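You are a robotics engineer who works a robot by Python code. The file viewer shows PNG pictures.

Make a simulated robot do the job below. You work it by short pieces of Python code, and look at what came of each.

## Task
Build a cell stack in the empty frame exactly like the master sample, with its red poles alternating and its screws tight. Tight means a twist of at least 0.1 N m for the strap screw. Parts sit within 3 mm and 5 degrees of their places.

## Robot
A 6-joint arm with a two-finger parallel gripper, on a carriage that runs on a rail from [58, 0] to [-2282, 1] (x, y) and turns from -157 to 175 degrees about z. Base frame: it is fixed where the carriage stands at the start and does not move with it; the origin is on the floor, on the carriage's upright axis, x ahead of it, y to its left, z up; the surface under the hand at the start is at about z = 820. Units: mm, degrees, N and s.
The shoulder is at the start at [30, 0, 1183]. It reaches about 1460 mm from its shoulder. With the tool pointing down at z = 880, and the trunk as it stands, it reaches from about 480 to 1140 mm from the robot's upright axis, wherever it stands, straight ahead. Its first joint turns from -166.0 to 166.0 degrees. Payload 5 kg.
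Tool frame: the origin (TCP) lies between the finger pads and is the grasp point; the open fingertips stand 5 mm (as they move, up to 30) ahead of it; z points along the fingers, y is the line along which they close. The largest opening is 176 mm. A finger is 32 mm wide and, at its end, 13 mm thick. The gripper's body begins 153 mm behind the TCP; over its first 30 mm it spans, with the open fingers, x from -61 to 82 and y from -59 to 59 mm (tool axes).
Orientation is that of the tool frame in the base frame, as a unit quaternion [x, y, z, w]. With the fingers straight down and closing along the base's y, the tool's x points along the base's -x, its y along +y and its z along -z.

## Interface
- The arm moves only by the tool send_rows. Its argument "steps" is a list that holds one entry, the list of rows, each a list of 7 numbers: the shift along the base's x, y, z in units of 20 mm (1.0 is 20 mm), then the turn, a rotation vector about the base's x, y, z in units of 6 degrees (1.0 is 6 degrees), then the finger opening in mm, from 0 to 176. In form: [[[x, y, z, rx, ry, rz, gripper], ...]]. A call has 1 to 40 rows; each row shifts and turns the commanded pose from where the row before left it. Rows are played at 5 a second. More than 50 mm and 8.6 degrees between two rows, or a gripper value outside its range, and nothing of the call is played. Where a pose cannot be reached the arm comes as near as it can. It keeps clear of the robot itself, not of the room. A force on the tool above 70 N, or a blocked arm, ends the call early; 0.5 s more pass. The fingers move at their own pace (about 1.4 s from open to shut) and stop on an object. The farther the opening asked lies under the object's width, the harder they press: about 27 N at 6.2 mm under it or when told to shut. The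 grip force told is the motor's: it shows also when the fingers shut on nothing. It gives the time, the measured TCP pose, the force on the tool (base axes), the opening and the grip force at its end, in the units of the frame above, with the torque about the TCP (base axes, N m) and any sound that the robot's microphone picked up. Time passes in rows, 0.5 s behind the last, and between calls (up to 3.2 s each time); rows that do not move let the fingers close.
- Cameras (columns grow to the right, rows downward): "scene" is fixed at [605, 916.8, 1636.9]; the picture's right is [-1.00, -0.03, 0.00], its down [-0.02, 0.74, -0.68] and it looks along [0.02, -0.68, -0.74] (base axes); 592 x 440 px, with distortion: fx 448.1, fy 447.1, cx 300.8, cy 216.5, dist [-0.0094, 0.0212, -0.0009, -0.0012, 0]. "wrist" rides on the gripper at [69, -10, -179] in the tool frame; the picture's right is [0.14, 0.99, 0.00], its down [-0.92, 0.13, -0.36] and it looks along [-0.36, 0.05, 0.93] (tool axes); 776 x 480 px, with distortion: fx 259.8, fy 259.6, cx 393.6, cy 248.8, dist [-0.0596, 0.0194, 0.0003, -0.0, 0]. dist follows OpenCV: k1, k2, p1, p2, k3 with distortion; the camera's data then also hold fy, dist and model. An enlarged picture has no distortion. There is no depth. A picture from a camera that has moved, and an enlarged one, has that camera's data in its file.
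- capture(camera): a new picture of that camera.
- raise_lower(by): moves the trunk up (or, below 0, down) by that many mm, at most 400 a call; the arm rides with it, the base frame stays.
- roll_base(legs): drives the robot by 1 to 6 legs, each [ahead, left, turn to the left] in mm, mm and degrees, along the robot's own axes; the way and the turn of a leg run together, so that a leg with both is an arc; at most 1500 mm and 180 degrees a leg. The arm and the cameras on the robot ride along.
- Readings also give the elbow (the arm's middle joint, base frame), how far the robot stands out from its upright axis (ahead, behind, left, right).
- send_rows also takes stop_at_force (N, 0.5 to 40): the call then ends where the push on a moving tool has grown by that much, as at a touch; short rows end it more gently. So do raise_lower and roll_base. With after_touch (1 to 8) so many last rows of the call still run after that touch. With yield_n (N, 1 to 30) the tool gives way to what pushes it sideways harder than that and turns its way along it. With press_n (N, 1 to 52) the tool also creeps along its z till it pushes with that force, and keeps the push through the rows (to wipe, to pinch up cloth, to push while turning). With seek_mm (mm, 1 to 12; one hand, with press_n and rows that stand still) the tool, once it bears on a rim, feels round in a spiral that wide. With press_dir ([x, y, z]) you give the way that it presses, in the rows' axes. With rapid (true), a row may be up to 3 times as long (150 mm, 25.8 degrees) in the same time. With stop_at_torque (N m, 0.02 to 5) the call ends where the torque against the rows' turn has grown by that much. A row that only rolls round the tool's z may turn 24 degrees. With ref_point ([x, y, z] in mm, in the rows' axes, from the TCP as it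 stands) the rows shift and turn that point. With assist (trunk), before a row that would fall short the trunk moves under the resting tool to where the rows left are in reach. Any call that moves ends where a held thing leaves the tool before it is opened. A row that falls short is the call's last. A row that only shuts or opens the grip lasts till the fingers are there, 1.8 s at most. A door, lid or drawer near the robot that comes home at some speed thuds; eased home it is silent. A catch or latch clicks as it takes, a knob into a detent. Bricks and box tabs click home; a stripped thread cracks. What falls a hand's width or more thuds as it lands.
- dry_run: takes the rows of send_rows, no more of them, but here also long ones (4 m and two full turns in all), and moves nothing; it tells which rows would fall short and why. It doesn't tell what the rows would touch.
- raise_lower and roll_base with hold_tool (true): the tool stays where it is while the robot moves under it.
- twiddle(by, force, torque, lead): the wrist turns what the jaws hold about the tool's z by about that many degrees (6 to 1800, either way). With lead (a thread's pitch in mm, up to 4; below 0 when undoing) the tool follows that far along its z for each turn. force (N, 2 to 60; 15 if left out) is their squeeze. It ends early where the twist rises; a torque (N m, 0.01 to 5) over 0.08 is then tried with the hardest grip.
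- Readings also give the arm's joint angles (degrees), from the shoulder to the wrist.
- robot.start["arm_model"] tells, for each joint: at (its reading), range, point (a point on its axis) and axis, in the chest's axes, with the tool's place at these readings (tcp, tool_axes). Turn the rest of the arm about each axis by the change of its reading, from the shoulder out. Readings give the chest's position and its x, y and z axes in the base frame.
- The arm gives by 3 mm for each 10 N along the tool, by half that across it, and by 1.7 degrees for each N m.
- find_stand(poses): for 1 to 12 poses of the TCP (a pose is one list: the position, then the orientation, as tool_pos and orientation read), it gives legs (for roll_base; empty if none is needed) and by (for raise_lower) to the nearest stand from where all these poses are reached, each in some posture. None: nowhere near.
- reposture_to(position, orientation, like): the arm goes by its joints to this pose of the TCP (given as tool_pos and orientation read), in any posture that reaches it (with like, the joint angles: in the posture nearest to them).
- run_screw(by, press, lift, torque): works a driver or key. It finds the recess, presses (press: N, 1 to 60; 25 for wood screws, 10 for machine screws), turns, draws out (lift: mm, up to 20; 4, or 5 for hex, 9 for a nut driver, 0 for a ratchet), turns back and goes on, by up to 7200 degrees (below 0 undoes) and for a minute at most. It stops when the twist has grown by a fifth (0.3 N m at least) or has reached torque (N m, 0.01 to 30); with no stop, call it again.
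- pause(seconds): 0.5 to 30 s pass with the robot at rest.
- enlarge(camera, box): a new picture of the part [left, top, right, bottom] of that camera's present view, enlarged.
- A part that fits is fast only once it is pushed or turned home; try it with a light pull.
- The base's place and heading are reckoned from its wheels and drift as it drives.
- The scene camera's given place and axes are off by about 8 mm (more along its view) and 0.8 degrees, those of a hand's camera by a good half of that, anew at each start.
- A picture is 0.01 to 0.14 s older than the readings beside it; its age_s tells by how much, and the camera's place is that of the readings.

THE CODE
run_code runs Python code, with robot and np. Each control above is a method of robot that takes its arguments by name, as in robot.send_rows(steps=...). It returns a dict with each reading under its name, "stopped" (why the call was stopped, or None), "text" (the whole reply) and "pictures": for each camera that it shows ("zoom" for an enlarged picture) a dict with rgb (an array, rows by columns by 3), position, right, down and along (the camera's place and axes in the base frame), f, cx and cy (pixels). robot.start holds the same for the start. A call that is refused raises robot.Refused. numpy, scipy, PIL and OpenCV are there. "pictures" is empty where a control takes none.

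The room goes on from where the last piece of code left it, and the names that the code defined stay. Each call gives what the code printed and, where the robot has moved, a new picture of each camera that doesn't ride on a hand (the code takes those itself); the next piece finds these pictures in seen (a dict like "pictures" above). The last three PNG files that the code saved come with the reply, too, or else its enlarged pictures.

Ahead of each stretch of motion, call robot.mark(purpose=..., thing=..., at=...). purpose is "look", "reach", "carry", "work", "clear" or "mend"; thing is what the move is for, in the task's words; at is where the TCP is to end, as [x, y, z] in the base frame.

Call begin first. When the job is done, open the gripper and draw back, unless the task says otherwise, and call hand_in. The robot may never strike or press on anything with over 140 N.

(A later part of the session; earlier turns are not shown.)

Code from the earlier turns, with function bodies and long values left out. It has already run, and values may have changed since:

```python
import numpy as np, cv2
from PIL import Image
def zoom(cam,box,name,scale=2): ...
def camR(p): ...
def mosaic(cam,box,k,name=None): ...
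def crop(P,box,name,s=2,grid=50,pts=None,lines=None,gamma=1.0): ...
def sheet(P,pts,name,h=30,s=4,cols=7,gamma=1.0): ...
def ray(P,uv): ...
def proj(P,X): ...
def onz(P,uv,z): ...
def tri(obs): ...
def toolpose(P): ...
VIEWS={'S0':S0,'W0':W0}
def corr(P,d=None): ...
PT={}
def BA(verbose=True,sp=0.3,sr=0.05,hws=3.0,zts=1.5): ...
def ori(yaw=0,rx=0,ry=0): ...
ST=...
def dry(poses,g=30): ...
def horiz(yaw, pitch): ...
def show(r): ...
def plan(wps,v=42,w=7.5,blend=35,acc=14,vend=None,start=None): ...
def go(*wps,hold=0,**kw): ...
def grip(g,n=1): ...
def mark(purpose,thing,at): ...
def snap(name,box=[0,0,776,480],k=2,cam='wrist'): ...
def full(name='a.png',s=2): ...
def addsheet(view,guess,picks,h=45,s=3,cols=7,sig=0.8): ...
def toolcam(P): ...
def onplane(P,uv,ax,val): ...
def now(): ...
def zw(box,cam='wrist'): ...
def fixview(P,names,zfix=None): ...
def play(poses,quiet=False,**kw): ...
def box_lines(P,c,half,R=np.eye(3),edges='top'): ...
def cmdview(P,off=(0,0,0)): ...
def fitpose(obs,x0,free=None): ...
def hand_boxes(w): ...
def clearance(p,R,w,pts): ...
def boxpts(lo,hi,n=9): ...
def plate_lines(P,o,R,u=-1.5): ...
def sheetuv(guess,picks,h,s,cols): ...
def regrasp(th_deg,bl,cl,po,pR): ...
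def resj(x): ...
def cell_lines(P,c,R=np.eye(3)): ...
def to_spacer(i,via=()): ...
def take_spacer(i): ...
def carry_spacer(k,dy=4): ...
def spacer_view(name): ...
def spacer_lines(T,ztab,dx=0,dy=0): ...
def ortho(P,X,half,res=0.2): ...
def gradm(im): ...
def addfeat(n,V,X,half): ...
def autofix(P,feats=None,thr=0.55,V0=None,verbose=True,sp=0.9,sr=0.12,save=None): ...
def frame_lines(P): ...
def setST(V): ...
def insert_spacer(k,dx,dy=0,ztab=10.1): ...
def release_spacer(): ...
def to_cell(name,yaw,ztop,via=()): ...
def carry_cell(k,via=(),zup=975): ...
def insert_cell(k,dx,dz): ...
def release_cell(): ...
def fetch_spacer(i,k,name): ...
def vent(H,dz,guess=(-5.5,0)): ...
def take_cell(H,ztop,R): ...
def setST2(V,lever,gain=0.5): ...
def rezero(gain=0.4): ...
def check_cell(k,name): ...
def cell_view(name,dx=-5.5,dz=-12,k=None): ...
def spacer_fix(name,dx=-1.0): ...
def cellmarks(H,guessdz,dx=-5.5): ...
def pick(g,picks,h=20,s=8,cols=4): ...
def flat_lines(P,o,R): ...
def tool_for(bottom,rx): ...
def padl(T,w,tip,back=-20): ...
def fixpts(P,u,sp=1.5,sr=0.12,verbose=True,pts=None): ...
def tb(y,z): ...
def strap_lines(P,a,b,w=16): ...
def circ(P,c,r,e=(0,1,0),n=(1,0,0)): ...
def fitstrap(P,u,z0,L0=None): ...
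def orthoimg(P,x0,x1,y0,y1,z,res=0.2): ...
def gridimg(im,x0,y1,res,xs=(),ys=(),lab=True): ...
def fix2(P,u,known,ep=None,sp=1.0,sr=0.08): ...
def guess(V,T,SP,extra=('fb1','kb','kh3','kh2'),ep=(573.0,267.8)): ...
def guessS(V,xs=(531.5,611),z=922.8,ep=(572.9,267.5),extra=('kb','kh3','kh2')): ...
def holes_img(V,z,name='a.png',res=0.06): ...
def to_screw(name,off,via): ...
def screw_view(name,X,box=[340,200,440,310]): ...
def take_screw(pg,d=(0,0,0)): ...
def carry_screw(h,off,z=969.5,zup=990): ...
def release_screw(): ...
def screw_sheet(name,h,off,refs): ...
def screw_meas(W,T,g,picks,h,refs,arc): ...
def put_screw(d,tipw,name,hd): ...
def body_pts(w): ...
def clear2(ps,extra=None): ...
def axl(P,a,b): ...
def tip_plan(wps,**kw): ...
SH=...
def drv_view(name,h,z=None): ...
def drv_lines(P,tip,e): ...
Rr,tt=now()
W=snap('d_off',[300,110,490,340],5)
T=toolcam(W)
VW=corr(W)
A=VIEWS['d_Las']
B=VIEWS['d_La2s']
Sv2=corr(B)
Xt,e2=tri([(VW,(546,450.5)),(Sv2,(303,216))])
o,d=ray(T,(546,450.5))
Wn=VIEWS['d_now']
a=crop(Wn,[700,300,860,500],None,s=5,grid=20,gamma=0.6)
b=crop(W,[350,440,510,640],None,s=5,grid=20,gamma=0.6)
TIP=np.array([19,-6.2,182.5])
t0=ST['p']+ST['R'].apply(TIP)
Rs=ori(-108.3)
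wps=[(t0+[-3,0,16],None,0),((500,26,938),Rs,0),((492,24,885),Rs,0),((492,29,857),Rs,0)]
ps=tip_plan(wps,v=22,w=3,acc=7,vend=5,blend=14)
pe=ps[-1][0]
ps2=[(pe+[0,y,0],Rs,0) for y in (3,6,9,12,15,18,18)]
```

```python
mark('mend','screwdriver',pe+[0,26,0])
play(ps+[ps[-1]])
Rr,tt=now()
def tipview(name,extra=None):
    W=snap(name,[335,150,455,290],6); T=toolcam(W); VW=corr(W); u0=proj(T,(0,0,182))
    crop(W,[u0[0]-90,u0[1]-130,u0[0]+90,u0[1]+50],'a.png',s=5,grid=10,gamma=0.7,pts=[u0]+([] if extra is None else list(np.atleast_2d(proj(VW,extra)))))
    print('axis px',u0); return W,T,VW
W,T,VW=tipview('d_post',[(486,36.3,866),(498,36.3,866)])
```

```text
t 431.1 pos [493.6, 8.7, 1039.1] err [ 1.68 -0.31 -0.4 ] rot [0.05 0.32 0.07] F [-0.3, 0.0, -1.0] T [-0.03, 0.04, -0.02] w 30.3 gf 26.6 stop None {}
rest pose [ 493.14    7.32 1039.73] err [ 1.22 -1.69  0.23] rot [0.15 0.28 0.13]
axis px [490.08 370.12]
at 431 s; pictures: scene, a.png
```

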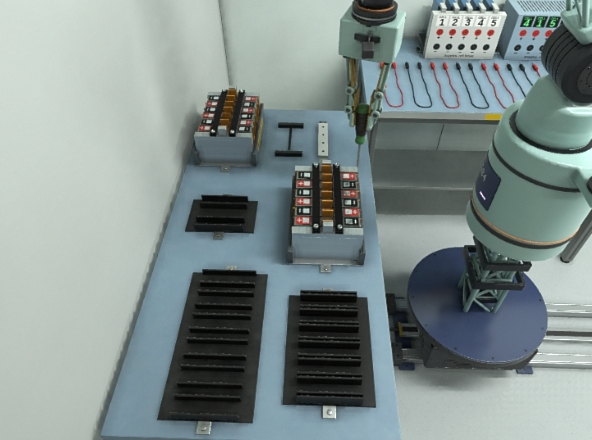

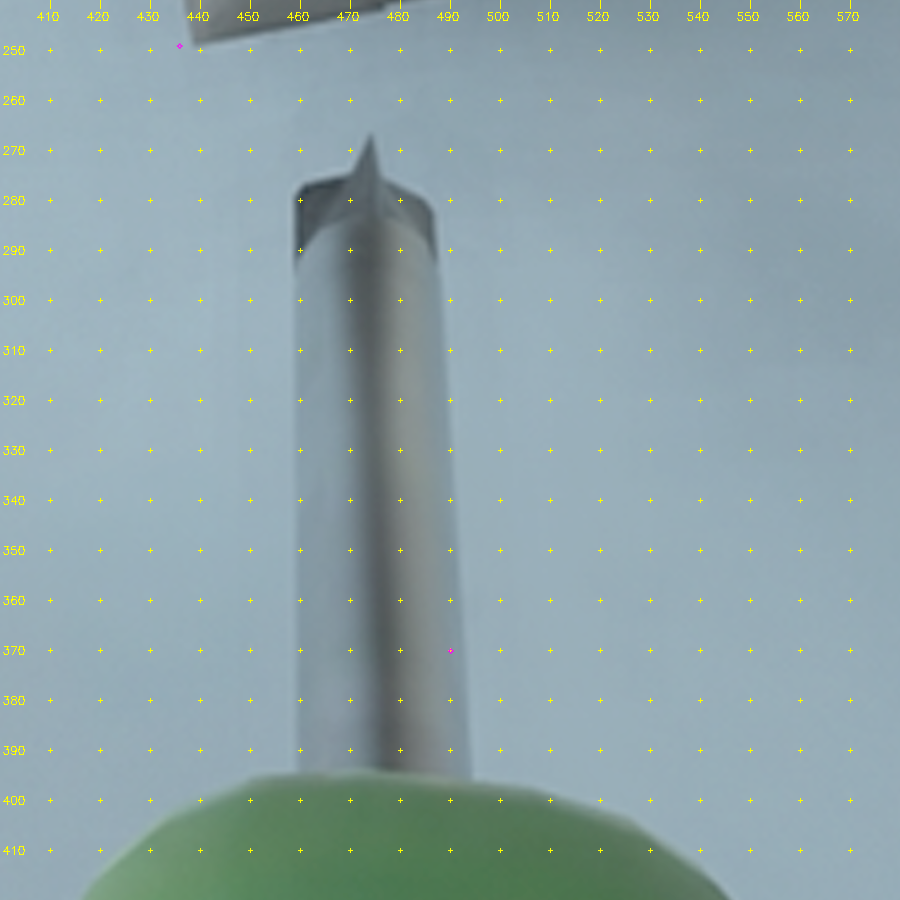

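```python
p0=ST['p'].copy()
play([(p0+[0,y,0],ST['R'],0) for y in (3,6,9,12,15,18,21,23,23,23)],stop_at_force=9)
Rr,tt=now()
W,T,VW=tipview('d_post2',[(486,36.3,866),(498,36.3,866)])
```

```text
t 433.6 pos [492.9, 31.4, 1039.1] err [ 0.98 -0.61 -0.4 ] rot [0.05 0.32 0.07] F [-0.2, -1.1, -0.1] T [-0.15, 0.0, -0.01] w 30.1 gf 26.5 stop None {}
rest pose [ 493.44   30.67 1039.6 ] err [ 1.52 -1.34  0.1 ] rot [0.16 0.23 0.18]
axis px [490.08 370.12]
at 434 s; pictures: scene, a.png
```

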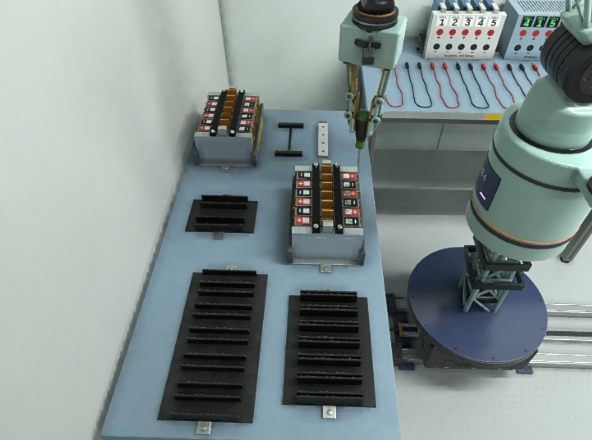

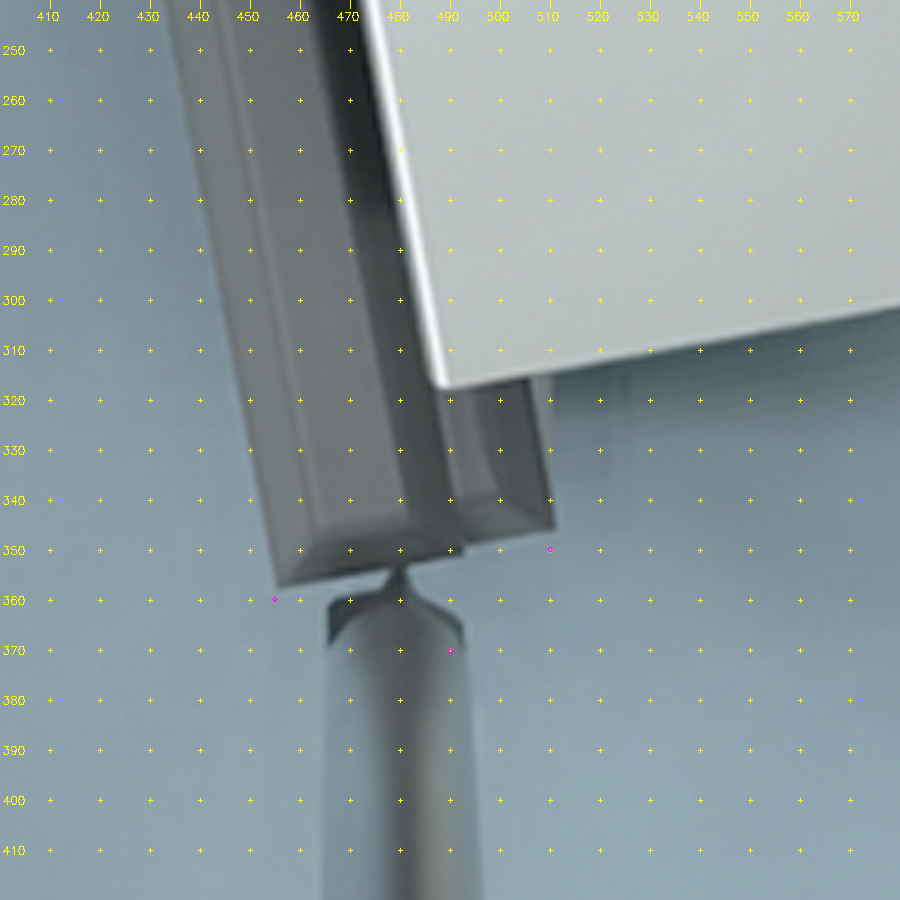

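```python
o,d=ray(T,(479.5,361)); print(o+d*(182-o[2])/d[2])
p0=ST['p'].copy()
play([(p0+[0,1.6,0],ST['R'],0),(p0+[0,1.6,0],ST['R'],0)],quiet=True)
TIP=np.array([0.2,-2.4,182.])
t0=ST['p']+ST['R'].apply(TIP)
Ru=ori(-90)
wps=[(t0+[0,-7,6],None,0),((494,26,945),None,0),((560,80,962),Ru,0),((564.5,87.5,945),Ru,0),((564.5,87.5,916.5),Ru,0)]
ps=tip_plan(wps,v=26,w=4,acc=7,vend=4,blend=14)
for p,R,g in ps: print(p.round(0),(p+R.apply(TIP)).round(0))
mark('mend','strap',ps[-1][0])
k=len(ps)
play(ps+[ps[-1]],stop_at_force=6) if False else None
```

```text
[  1.67  -2.58 182.  ]
[ 492.   30. 1042.] [490.  31. 860.]
[ 492.   27. 1051.] [490.  27. 869.]
[ 493.   26. 1069.] [491.  27. 887.]
[ 494.   26. 1094.] [492.  27. 912.]
[ 496.   26. 1119.] [494.  26. 937.]
[ 506.   33. 1130.] [504.  34. 948.]
[ 520.   45. 1133.] [518.  45. 951.]
[ 534.   57. 1137.] [532.  57. 955.]
[ 548.   68. 1140.] [546.  69. 958.]
[ 560.   78. 1142.] [558.  78. 960.]
[ 566.   85. 1131.] [563.  86. 949.]
[ 567.   87. 1117.] [564.  88. 935.]
[ 567.   87. 1107.] [564.  88. 925.]
[ 567.   87. 1101.] [564.  88. 919.]
[ 567.   87. 1098.] [564.  88. 916.]
at 434 s; pictures: scene
```

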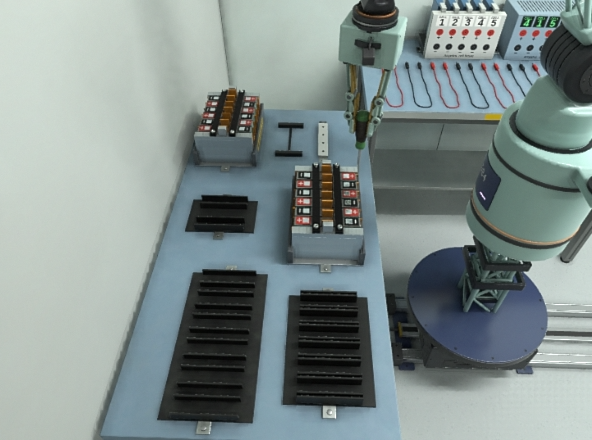

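```python
play(ps+[ps[-1]])
Rr,tt=now(); print('tip',tt+Rr@TIP)
W,T,VW=tipview('d_st1')
def sview(name,X,box=[300,140,360,235],out='b.png',r=(80,60),s=7):
    S=mosaic('scene',box,6); VIEWS[name]=S; Sv=corr(S); u=proj(Sv,X)
    crop(S,[u[0]-r[0],u[1]-r[1],u[0]+r[0],u[1]+r[1]],out,s=s,grid=10,gamma=0.7,pts=[u]); return S,Sv
S,Sv=sview('d_st1s',(555,75,921))
```

```text
t 437.5 pos [568.3, 85.5, 1098.0] err [ 1.4 -1.8 -0.5] rot [ 0.32  0.32 -0.  ] F [0.7, -0.1, -1.1] T [0.02, 0.02, -0.01] w 30.1 gf 26.9 stop None {}
rest pose [ 567.3    85.47 1100.71] err [ 0.4  -1.83  2.21] rot [0.49 0.32 0.08]
tip [563.88  87.21 918.73]
axis px [490.08 370.12]
at 438 s; pictures: scene, a.png, b.png
```

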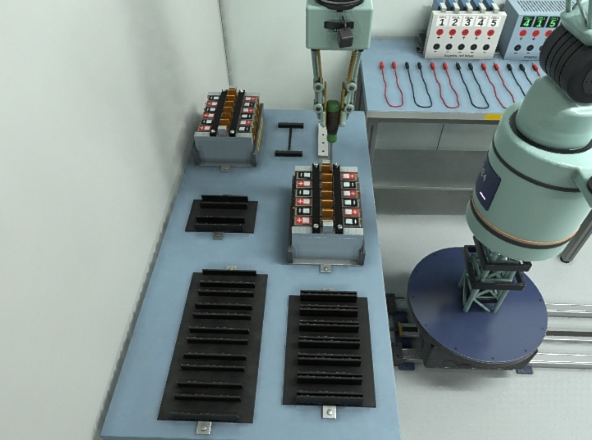

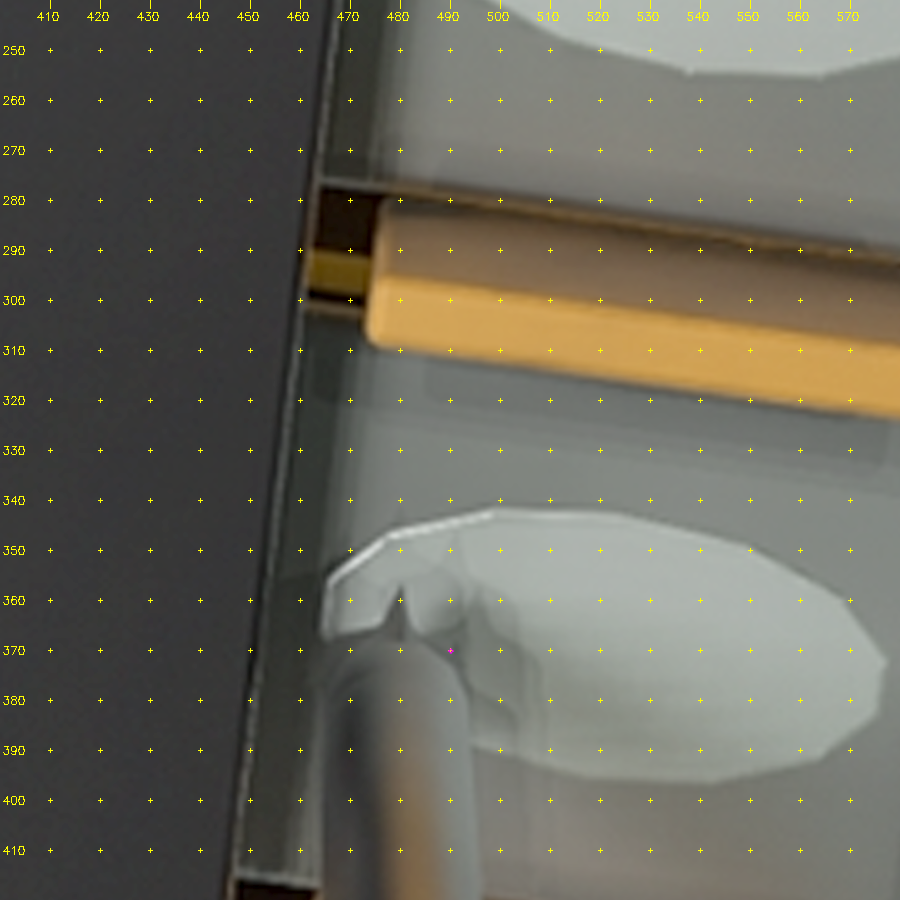

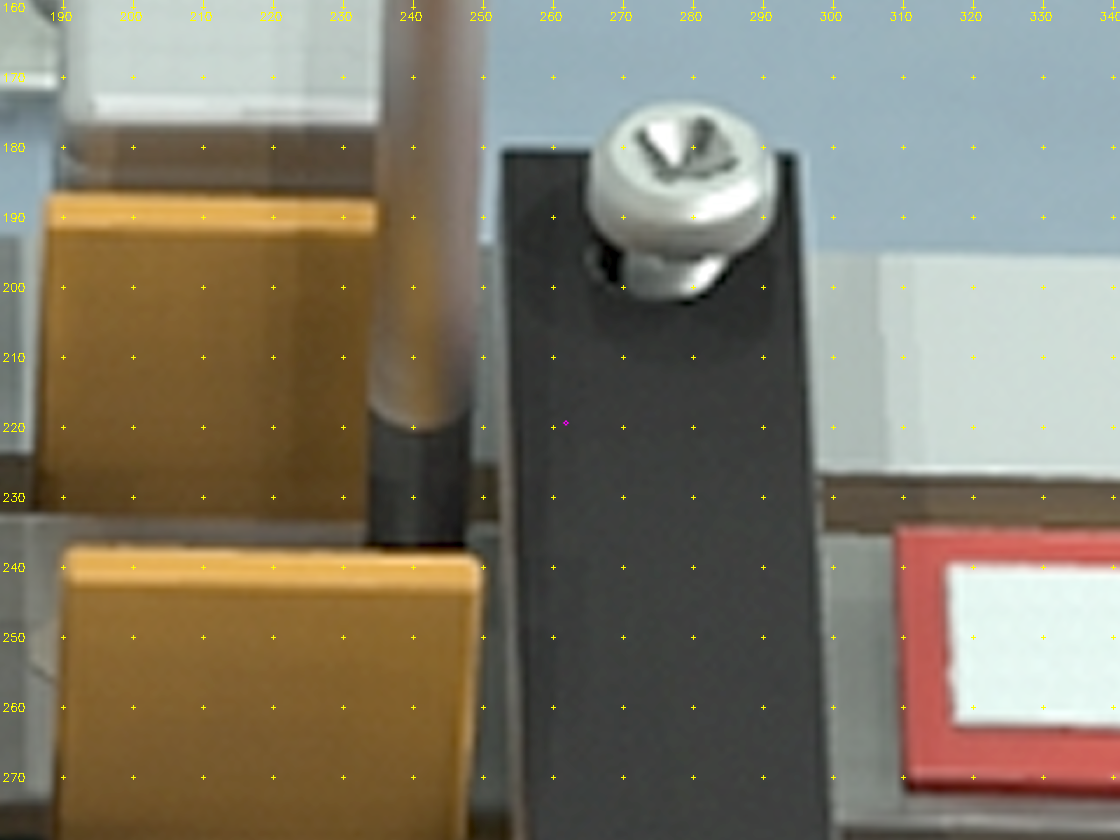

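```python
print(onplane(Sv,(240.3,247.3),np.array([0,87.2,0.]),np.array([0,1.,0])) if 'onplane' in globals() else None)
p0=ST['p'].copy()
play([(p0+d,ST['R'],0) for d in np.array([[-1.5,0,-1],[-3,0,-1.5],[-4.3,0,-1.5],[-4.3,0,-1.5]])])
W,T,VW=tipview('d_st2'); S,Sv=sview('d_st2s',(555,75,921))
a=crop(S,[240,520,340,610],'c.png',s=7,grid=10,gamma=0.7)
```

```text
Traceback (most recent call last):
  File "code192", line 1, in <module>
    print(onplane(Sv,(240.3,247.3),np.array([0,87.2,0.]),np.array([0,1.,0])) if 'onplane' in globals() else None)
          ~~~~~~~^^^^^^^^^^^^^^^^^^^^^^^^^^^^^^^^^^^^^^^^^^^^^^^^^^^^^^^^^^^
  File "code15", line 8, in onplane
    o,d=ray(P,uv); return o+d*(val-o[ax])/d[ax]
                                   ~^^^^
IndexError: arrays used as indices must be of integer (or boolean) type
at 438 s; pictures: none, as the robot has not moved
```

```python
o,d=ray(Sv,(240.3,247.3)); print(o+d*(87.2-o[1])/d[1])
p0=ST['p'].copy()
play([(p0+d,ST['R'],0) for d in np.array([[-1.5,0,-1],[-3,0,-1.5],[-4.3,0,-1.5],[-4.3,0,-1.5]])])
W,T,VW=tipview('d_st2'); S,Sv=sview('d_st2s',(555,75,921))
a=crop(S,[240,520,340,610],'c.png',s=7,grid=10,gamma=0.7)
```

```text
[563.74  87.2  916.2 ]
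t 438.7 pos [563.7, 86.6, 1097.3] err [ 1.1 -0.7  0.3] rot [-0.16  0.16 -0.  ] F [0.7, -0.1, -0.6] T [-0.09, -0.01, -0.03] w 30.1 gf 26.3 stop None {}
axis px [490.08 370.12]
at 439 s; pictures: scene, a.png, b.png, c.png
```

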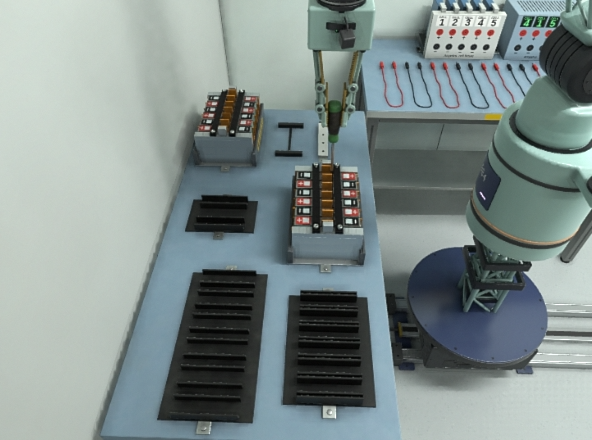

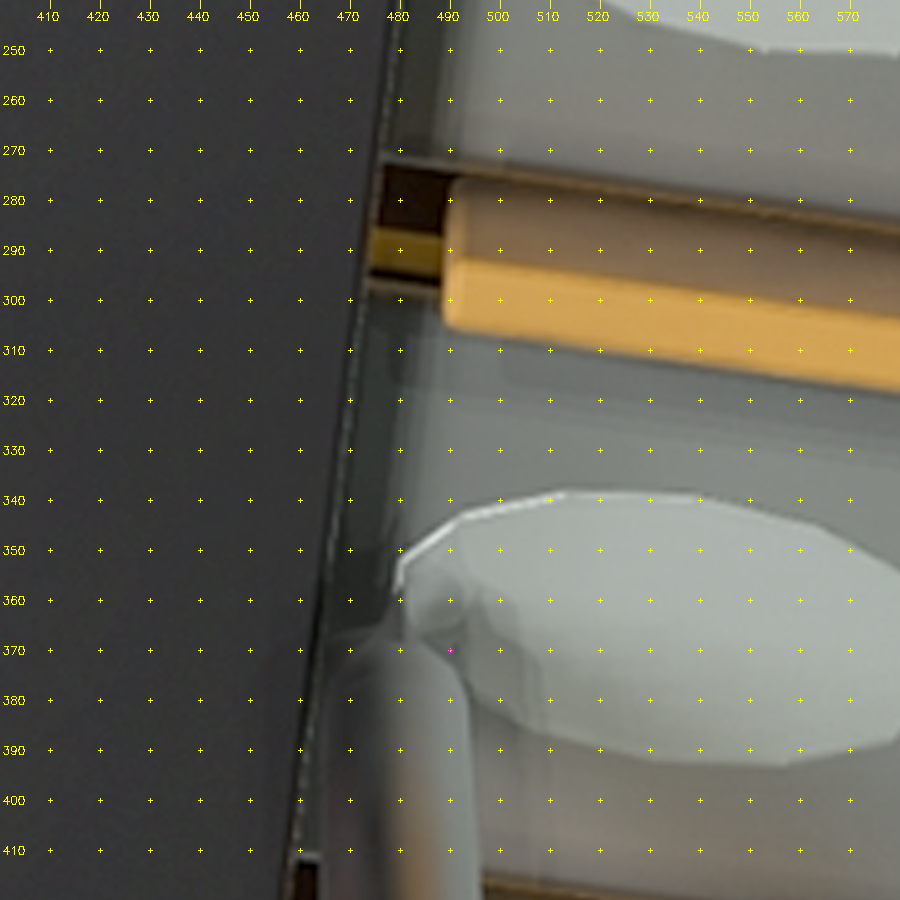

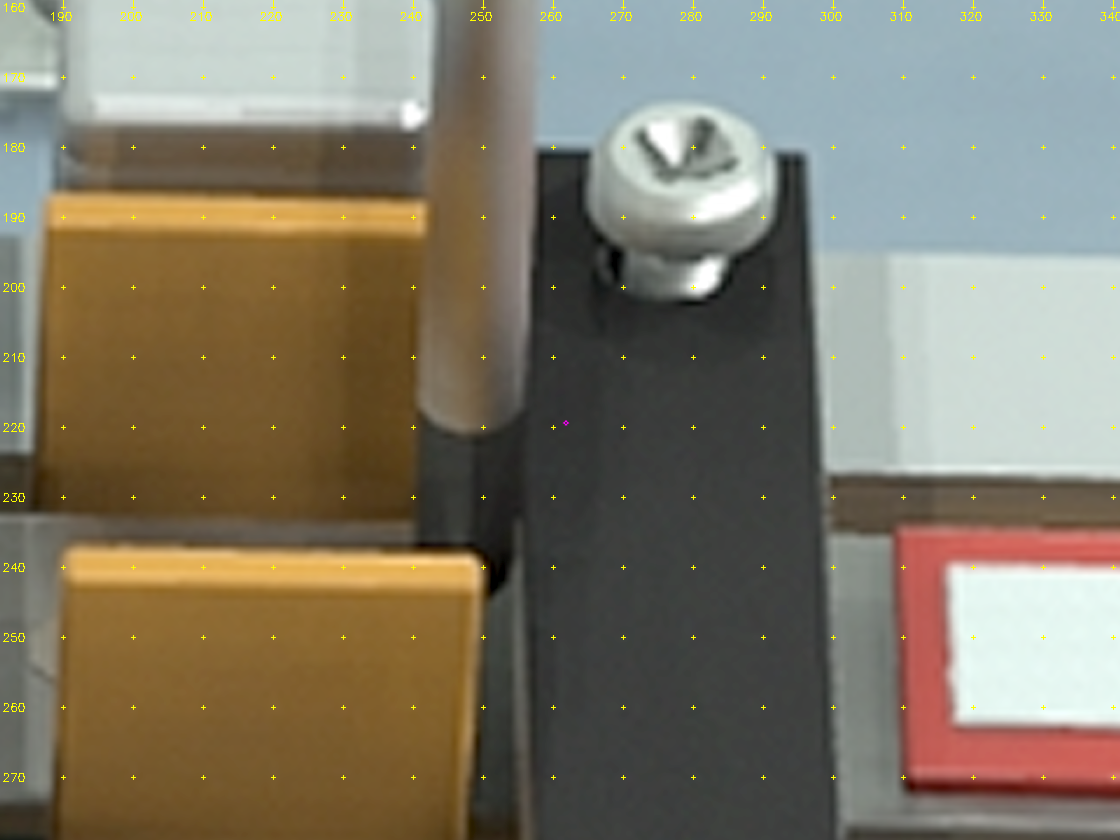

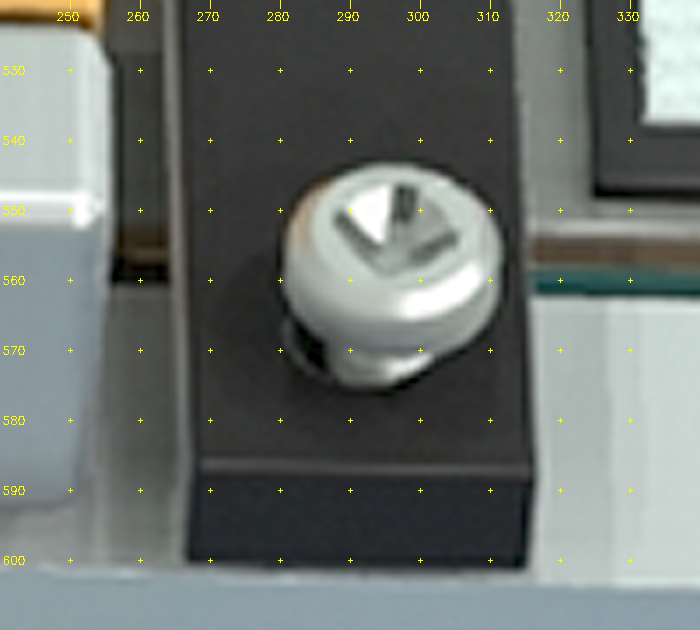

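```python
p0=ST['p'].copy()
play([(p0+d,ST['R'],0) for d in np.array([[-1.0,0,0],[-1.7,0,0],[-1.7,0,0]])])
S,Sv=sview('d_st3s',(555,75,921))
TIP=np.array([0.4,-2.4,182.])
t0=ST['p']+ST['R'].apply(TIP); print(t0)
```

```text
t 439.3 pos [561.6, 87.2, 1095.8] err [ 0.7 -0.1 -1.2] rot [-0.    0.16 -0.  ] F [-0.4, 0.5, -0.1] T [0.04, 0.04, -0.01] w 30.1 gf 26.8 stop None {}
[558.5  87.7 915. ]
at 439 s; pictures: scene, b.png
```

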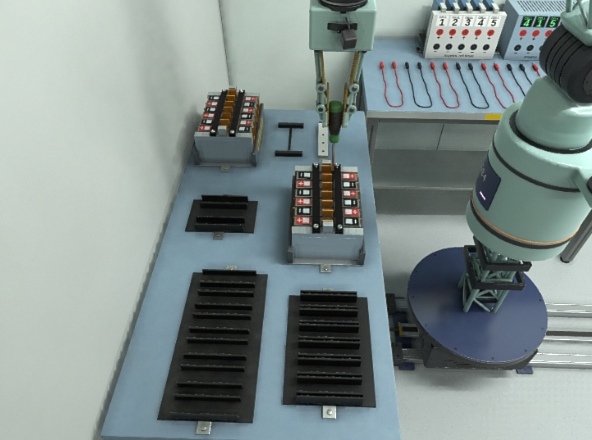

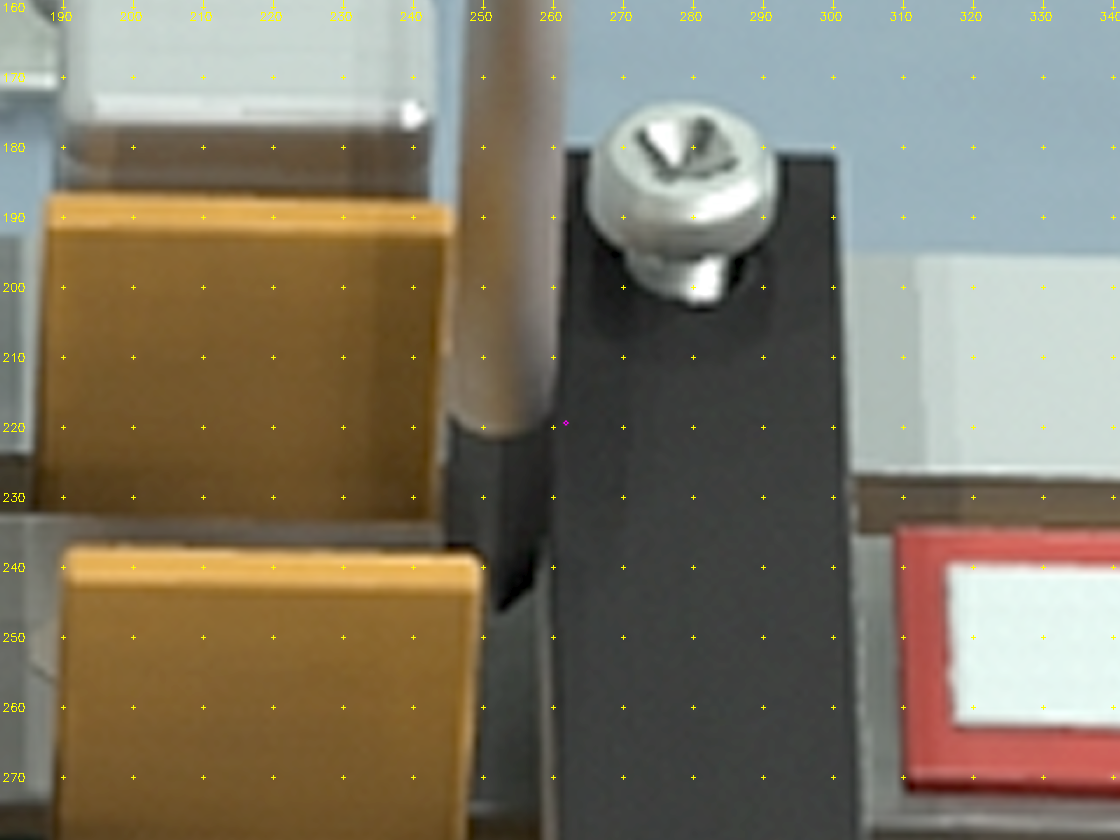

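```python
wps=[(t0+[2.5,0,4],None,0),((561,88,952),None,0),((562.5,240,952),None,0),((562.5,240,916),None,0)]
ps=tip_plan(wps,v=32,w=4,acc=8,vend=5,blend=12)
pe=ps[-1][0]
ps+=[(pe+d,Ru,0) for d in np.array([[-1.5,0,-0.7],[-3,0,-0.7],[-4.4,0,-0.7],[-4.4,0,-0.7]])]
for p,R,g in ps: print((p+R.apply(TIP)).round(0),end=' ')
mark('mend','strap',ps[-1][0])
play(ps)
W,T,VW=tipview('d_st4'); S,Sv=sview('d_st4s',(552,255,921))
```

```text
[561.  88. 919.] [561.  88. 930.] [561.  89. 947.] [561. 109. 952.] [561. 138. 952.] [562. 166. 952.] [562. 194. 952.] [562. 219. 952.] [562. 236. 949.] [562. 240. 937.] [562. 240. 926.] [562. 240. 919.] [562. 240. 916.] [561. 240. 915.] [560. 240. 915.] [558. 240. 915.] [558. 240. 915.] t 443.1 pos [561.8, 239.2, 1096.9] err [ 1.3 -0.4 -0.4] rot [-0.    0.16 -0.  ] F [0.0, -0.3, -0.7] T [0.06, 0.02, 0.04] w 30.1 gf 26.4 stop None {}
axis px [490.08 370.12]
at 443 s; pictures: scene, a.png, b.png
```

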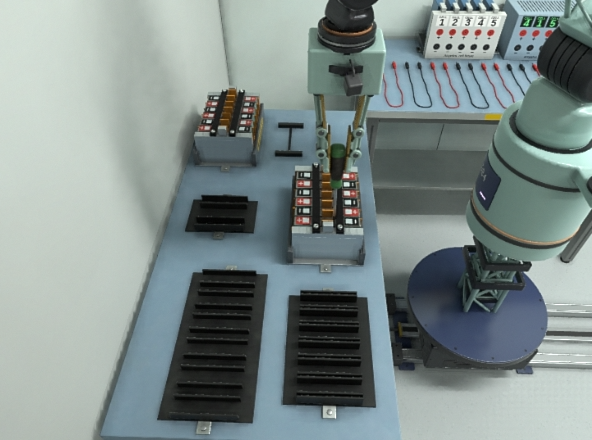

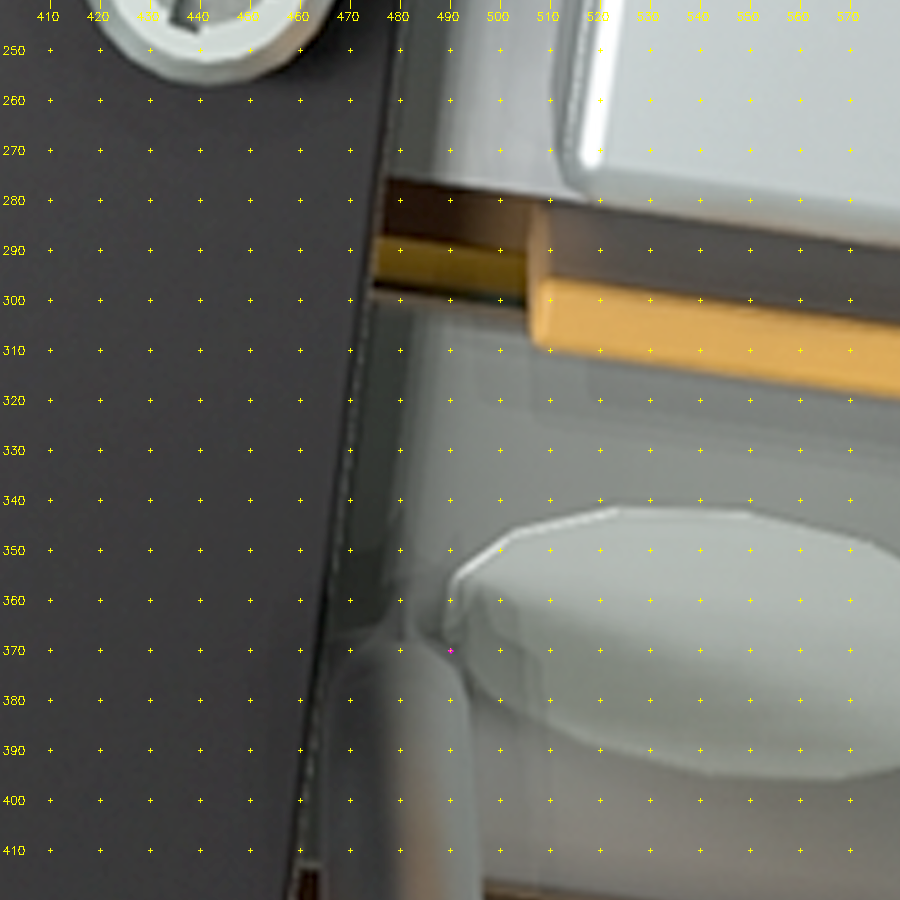

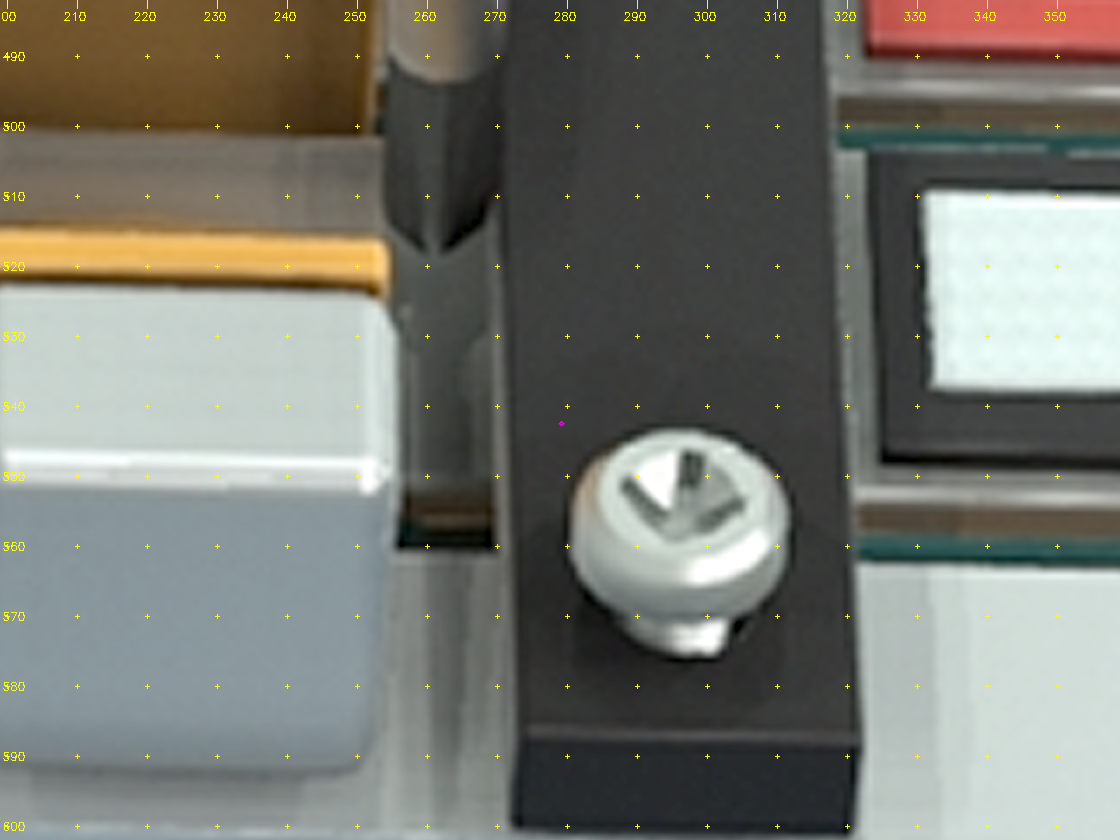

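```python
Wb=snap('d_heads',[360,170,470,240],6); VWb=corr(Wb)
def ortho(P,c,z,half=8,s=40):
    n=2*half*s; g=(np.arange(n)+.5)/s-half
    X,Y=np.meshgrid(c[0]+g,c[1]-g); U=proj(P,np.c_[X.ravel(),Y.ravel(),np.full(X.size,z)])
    im=cv2.remap(P['rgb'],U[:,0].reshape(n,n).astype(np.float32),U[:,1].reshape(n,n).astype(np.float32),cv2.INTER_CUBIC)
    im=np.ascontiguousarray(im)
    for k in range(-half+1,half):
        for j in range(-half+1,half):
            if k%2==0 and j%2==0: cv2.drawMarker(im,(int((k+half)*s),int((j+half)*s)),(255,0,255) if k==j==0 else (255,255,0),cv2.MARKER_CROSS,7,1)
    return im
Vo=corr(VIEWS['d_off'])
SH['La']=np.array([548.6,59.7,929.5]); SH['Ra']=np.array([600.6,59.7,929.5])
ims=[ortho(VWb,SH['Lb'],929.5),ortho(VWb,SH['Rb'],929.5),ortho(Vo,SH['La'],929.5),ortho(Vo,SH['Ra'],929.5)]
Image.fromarray(np.vstack([np.hstack(ims[:2]),np.hstack(ims[2:])])).save('a.png')
```

```text
at 443 s; pictures: a.png
```

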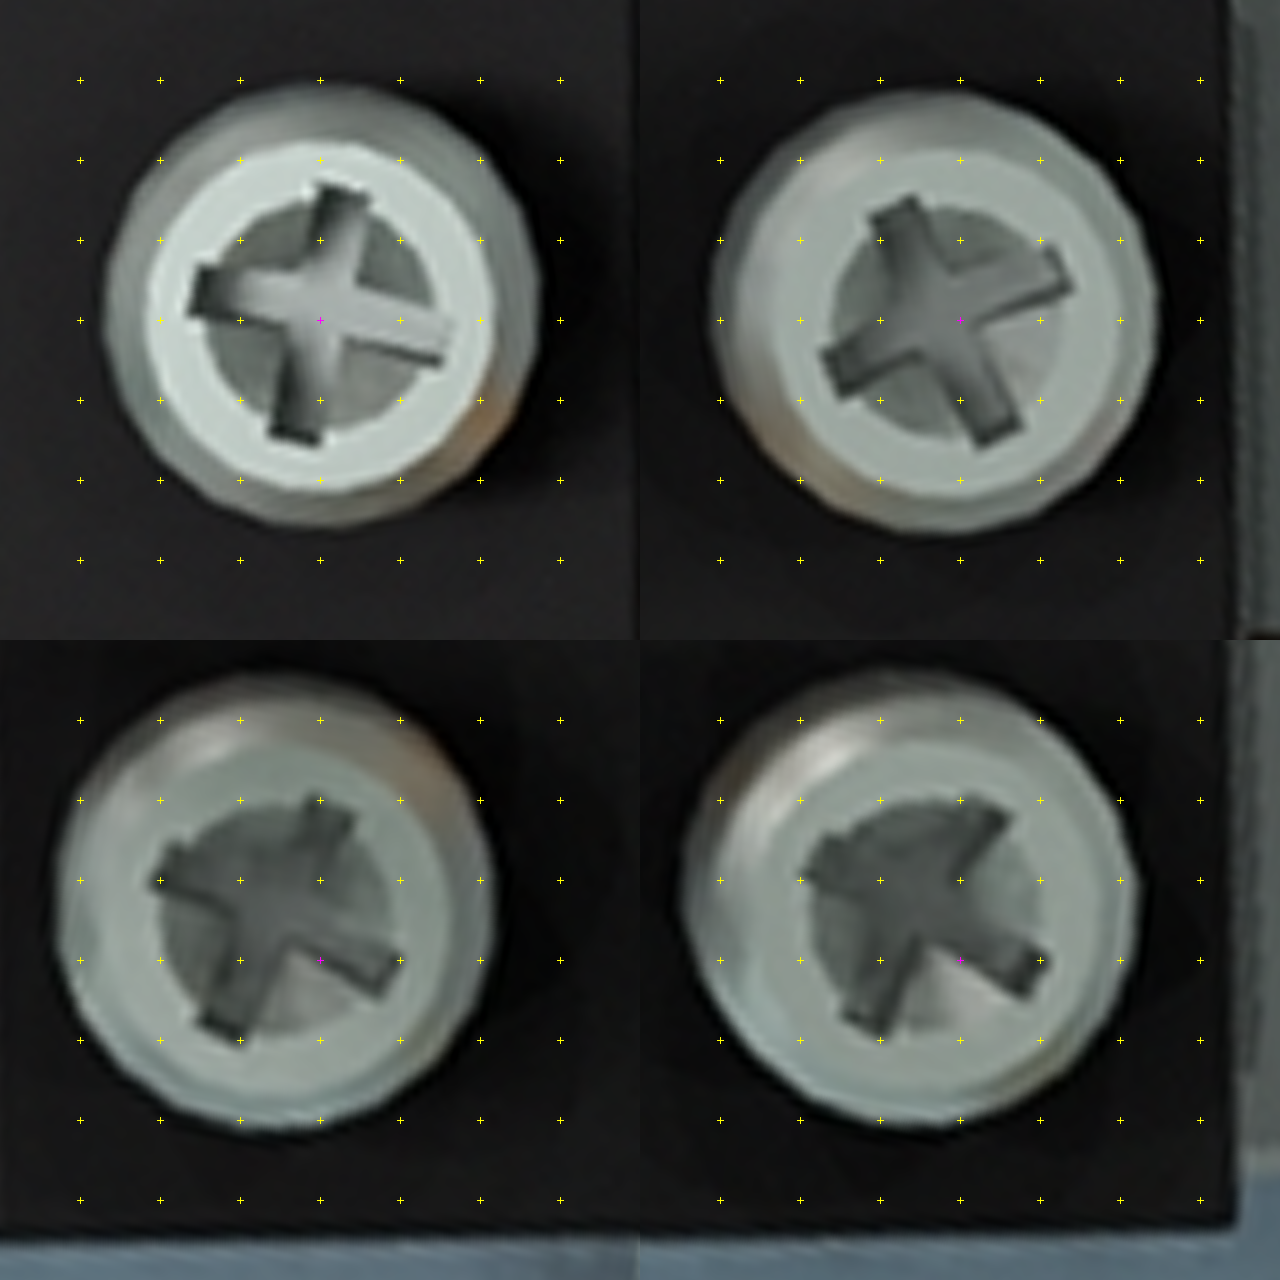

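```python
print(ST['last']['text'].split('joint angles')[1].split('trunk')[0])
ANG={'Lb':-11.7,'Rb':24.6,'La':-26.5,'Ra':-29.0}
DR={'yaw':-90.0}
def tp(t,yaw): R=ori(yaw); return (np.array(t,float)-R.apply(TIP),R,0)
def tipnow(): return ST['p']+ST['R'].apply(TIP)
def ease(n):
    sp=np.ones(n); sp[0]=sp[-1]=0.55; return np.cumsum(sp)/sp.sum()
t0=tipnow(); print(t0)
hb=SH['Lb']+[-0.6,0.2,0]
path=[t0+[0.7,0,4],t0+[0.7,0,11],t0+[-2,1,19],t0+[-7,5,23],t0+[-10.5,12,23],t0+[-12,19,23],hb+[0,-3,8],hb+[0,0,7],hb+[0,0,6],hb+[0,0,5],hb+[0,0,4.5],hb+[0,0,4],hb+[0,0,4],hb+[0,0,4]]
yw=np.r_[-90,-90+258.3*ease(12),168.3]
ps=[tp(t,y) for t,y in zip(path,yw)]
print(np.diff(yw).max()); print(dry([(p,R) for p,R,g in ps],g=0))
mark('carry','screwdriver',ps[-1][0])
try:
    play(ps); DR['yaw']=168.3
    print(ST['last']['text'].split('joint angles')[1].split('trunk')[0])
    W,T,VW,S,Sv=drv_view('d_Lb','Lb')
except robot.Refused as e: print('refused',e)
```

```text
: [-24.2, 19.9, 0.0, 123.0, 0.1, 37.3, 114.1]
elbow: [273.6, 110.2, 1779.5]
joints allow a turn about the tool's z of: [60.0, -280.0]

[558.1 240.  915.3]
23.270270270270288
every row is in reach
refused row 2 steps farther than a row can; nothing moved
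at 443 s; pictures: scene
```

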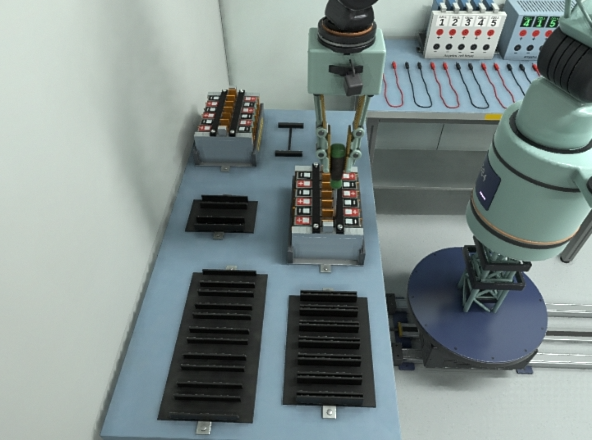

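```python
play(ps,rapid=True); DR['yaw']=168.3
print(ST['last']['text'].split('joint angles')[1].split('trunk')[0])
W,T,VW,S,Sv=drv_view('d_Lb','Lb'); Rr,tt=now(); print('tip',tt+Rr@TIP-SH['Lb'], proj(T,TIP))
```

```text
t 446.9 pos [546.9, 263.8, 1114.7] err [ 1.68 -1.53 -0.8 ] rot [-0.01 -0.11 -0.36] F [-0.4, 0.2, -0.4] T [-0.02, 0.03, 0.0] w 30.1 gf 26.3 stop None {}
: [-27.1, 18.4, 0.0, 122.6, -0.1, 38.9, -140.7]
elbow: [247.7, 113.7, 1786.4]
joints allow a turn about the tool's z of: [310.0, -30.0]

rest pose [ 546.8   264.55 1116.91] err [ 1.58 -0.78  1.41] rot [-0.02 -0.19 -0.39]
tip [ 1.6  -0.66  5.41] [494.53 354.83]
at 447 s; pictures: scene, a.png
```

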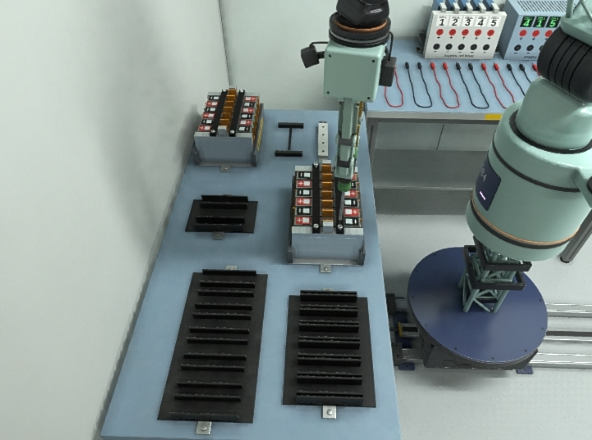

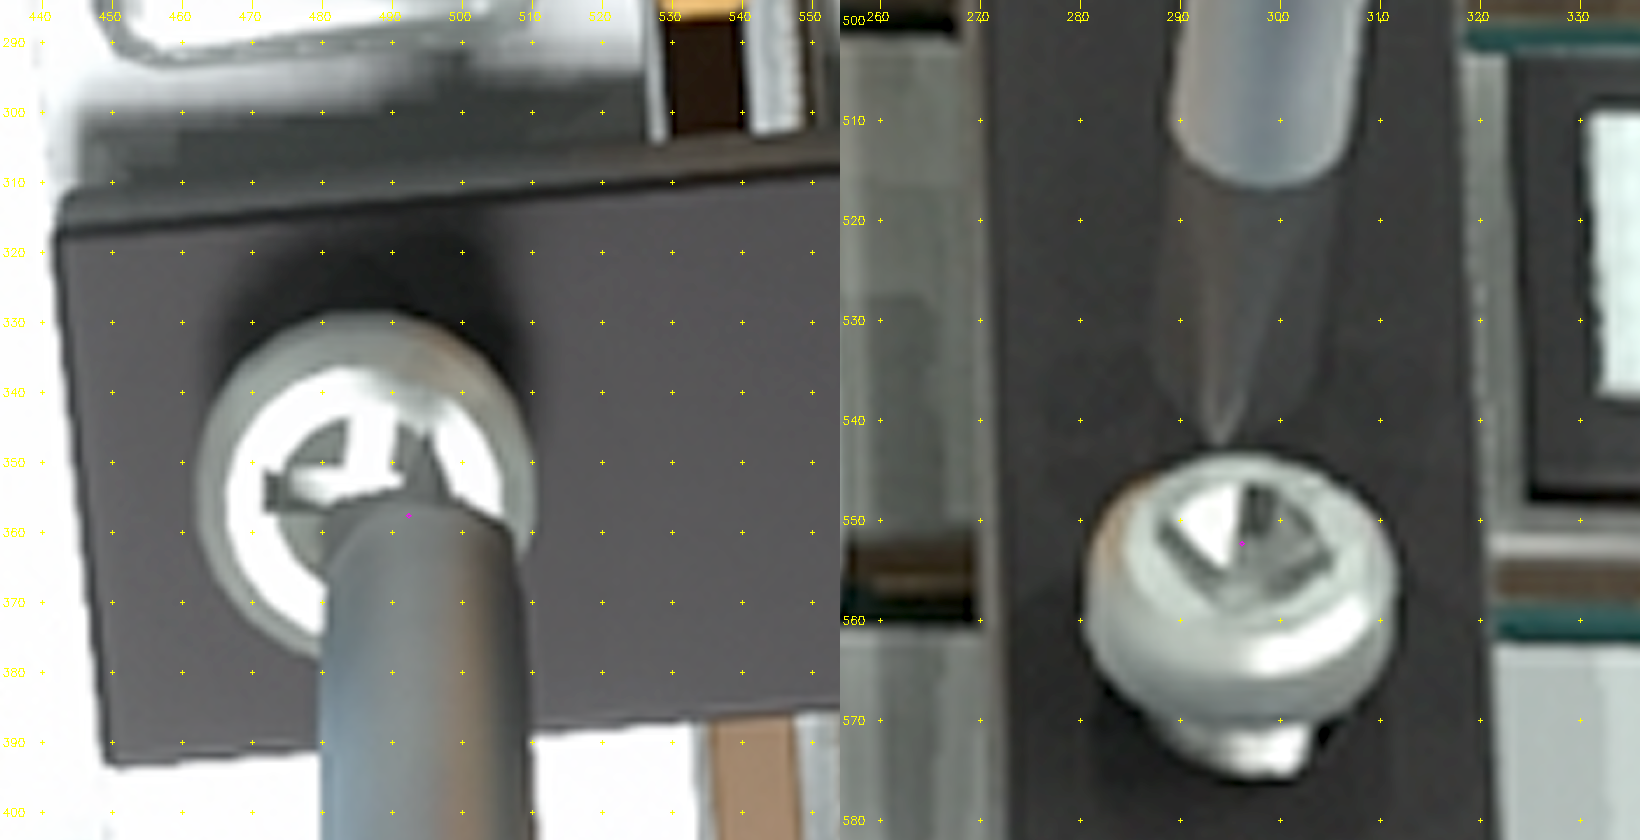

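```python
Xh,e1=tri([(VW,(486,355.5)),(Sv,(296,552.8))]); Xt,e2=tri([(VW,(494.3,354.7)),(Sv,(294,543.2))]); print(Xh,e1,Xt,e2,Xt-Xh)
# wrist only: head on the plane z=929.5, tip by the tool model
print(onz(VW,(486,355.5),929.5), tt+Rr@TIP, (tt+Rr@TIP)-onz(VW,(486,355.5),929.5))
```

```text
[547.17 268.71 930.59] [0.31, 0.31] [547.91 266.8  933.61] [0.18, 0.18] [ 0.74 -1.92  3.02]
[547.28 268.77 929.5 ] [548.3  266.74 934.91] [ 1.03 -2.04  5.41]
at 447 s; pictures: none, as the robot has not moved
```

```python
p0=ST['p'].copy(); R=ST['R']
mark('work','strap screw',p0+[-0.8,1.9,-8])
rows=[(p0+[-0.8,1.9,-0.5],R,0)]+[(p0+[-0.8,1.9,-z],R,0) for z in (1.5,3,4.5,5.5,6.5,7.5,8.5)]+[(p0+[-0.8,1.9,-8.5],R,0)]*2
r=play(rows,stop_at_force=7); print(r['text'].split('joint angles')[0]); print(ST['p']-p0)
W,T,VW,S,Sv=drv_view('d_Lb1','Lb'); Rr,tt=now()
```

```text
t 449.1 pos [545.2, 265.8, 1107.0] err [ 0.78 -1.43  0.  ] rot [ 0.1  -0.13  0.11] F [-0.5, 1.3, 2.8] T [0.05, 0.04, 0.02] w 30.1 gf 26.9 stop None {}
clock: 449.1
tool_pos: [545.2, 265.8, 1107.0]
orientation: [0.995, -0.101, 0.001, -0.001]
force: [-0.5, 1.3, 2.8]
mean force: [-0.31, 0.31, 2.47]
torque: [0.05, 0.04, 0.02]
width: 30.1
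gripper_force: 26.9

[-0.8  1.9 -8.5]
rest pose [ 547.47  266.1  1108.92] err [ 3.05 -1.13  1.92] rot [ 0.24 -0.2   0.17]
at 449 s; pictures: scene, a.png
```

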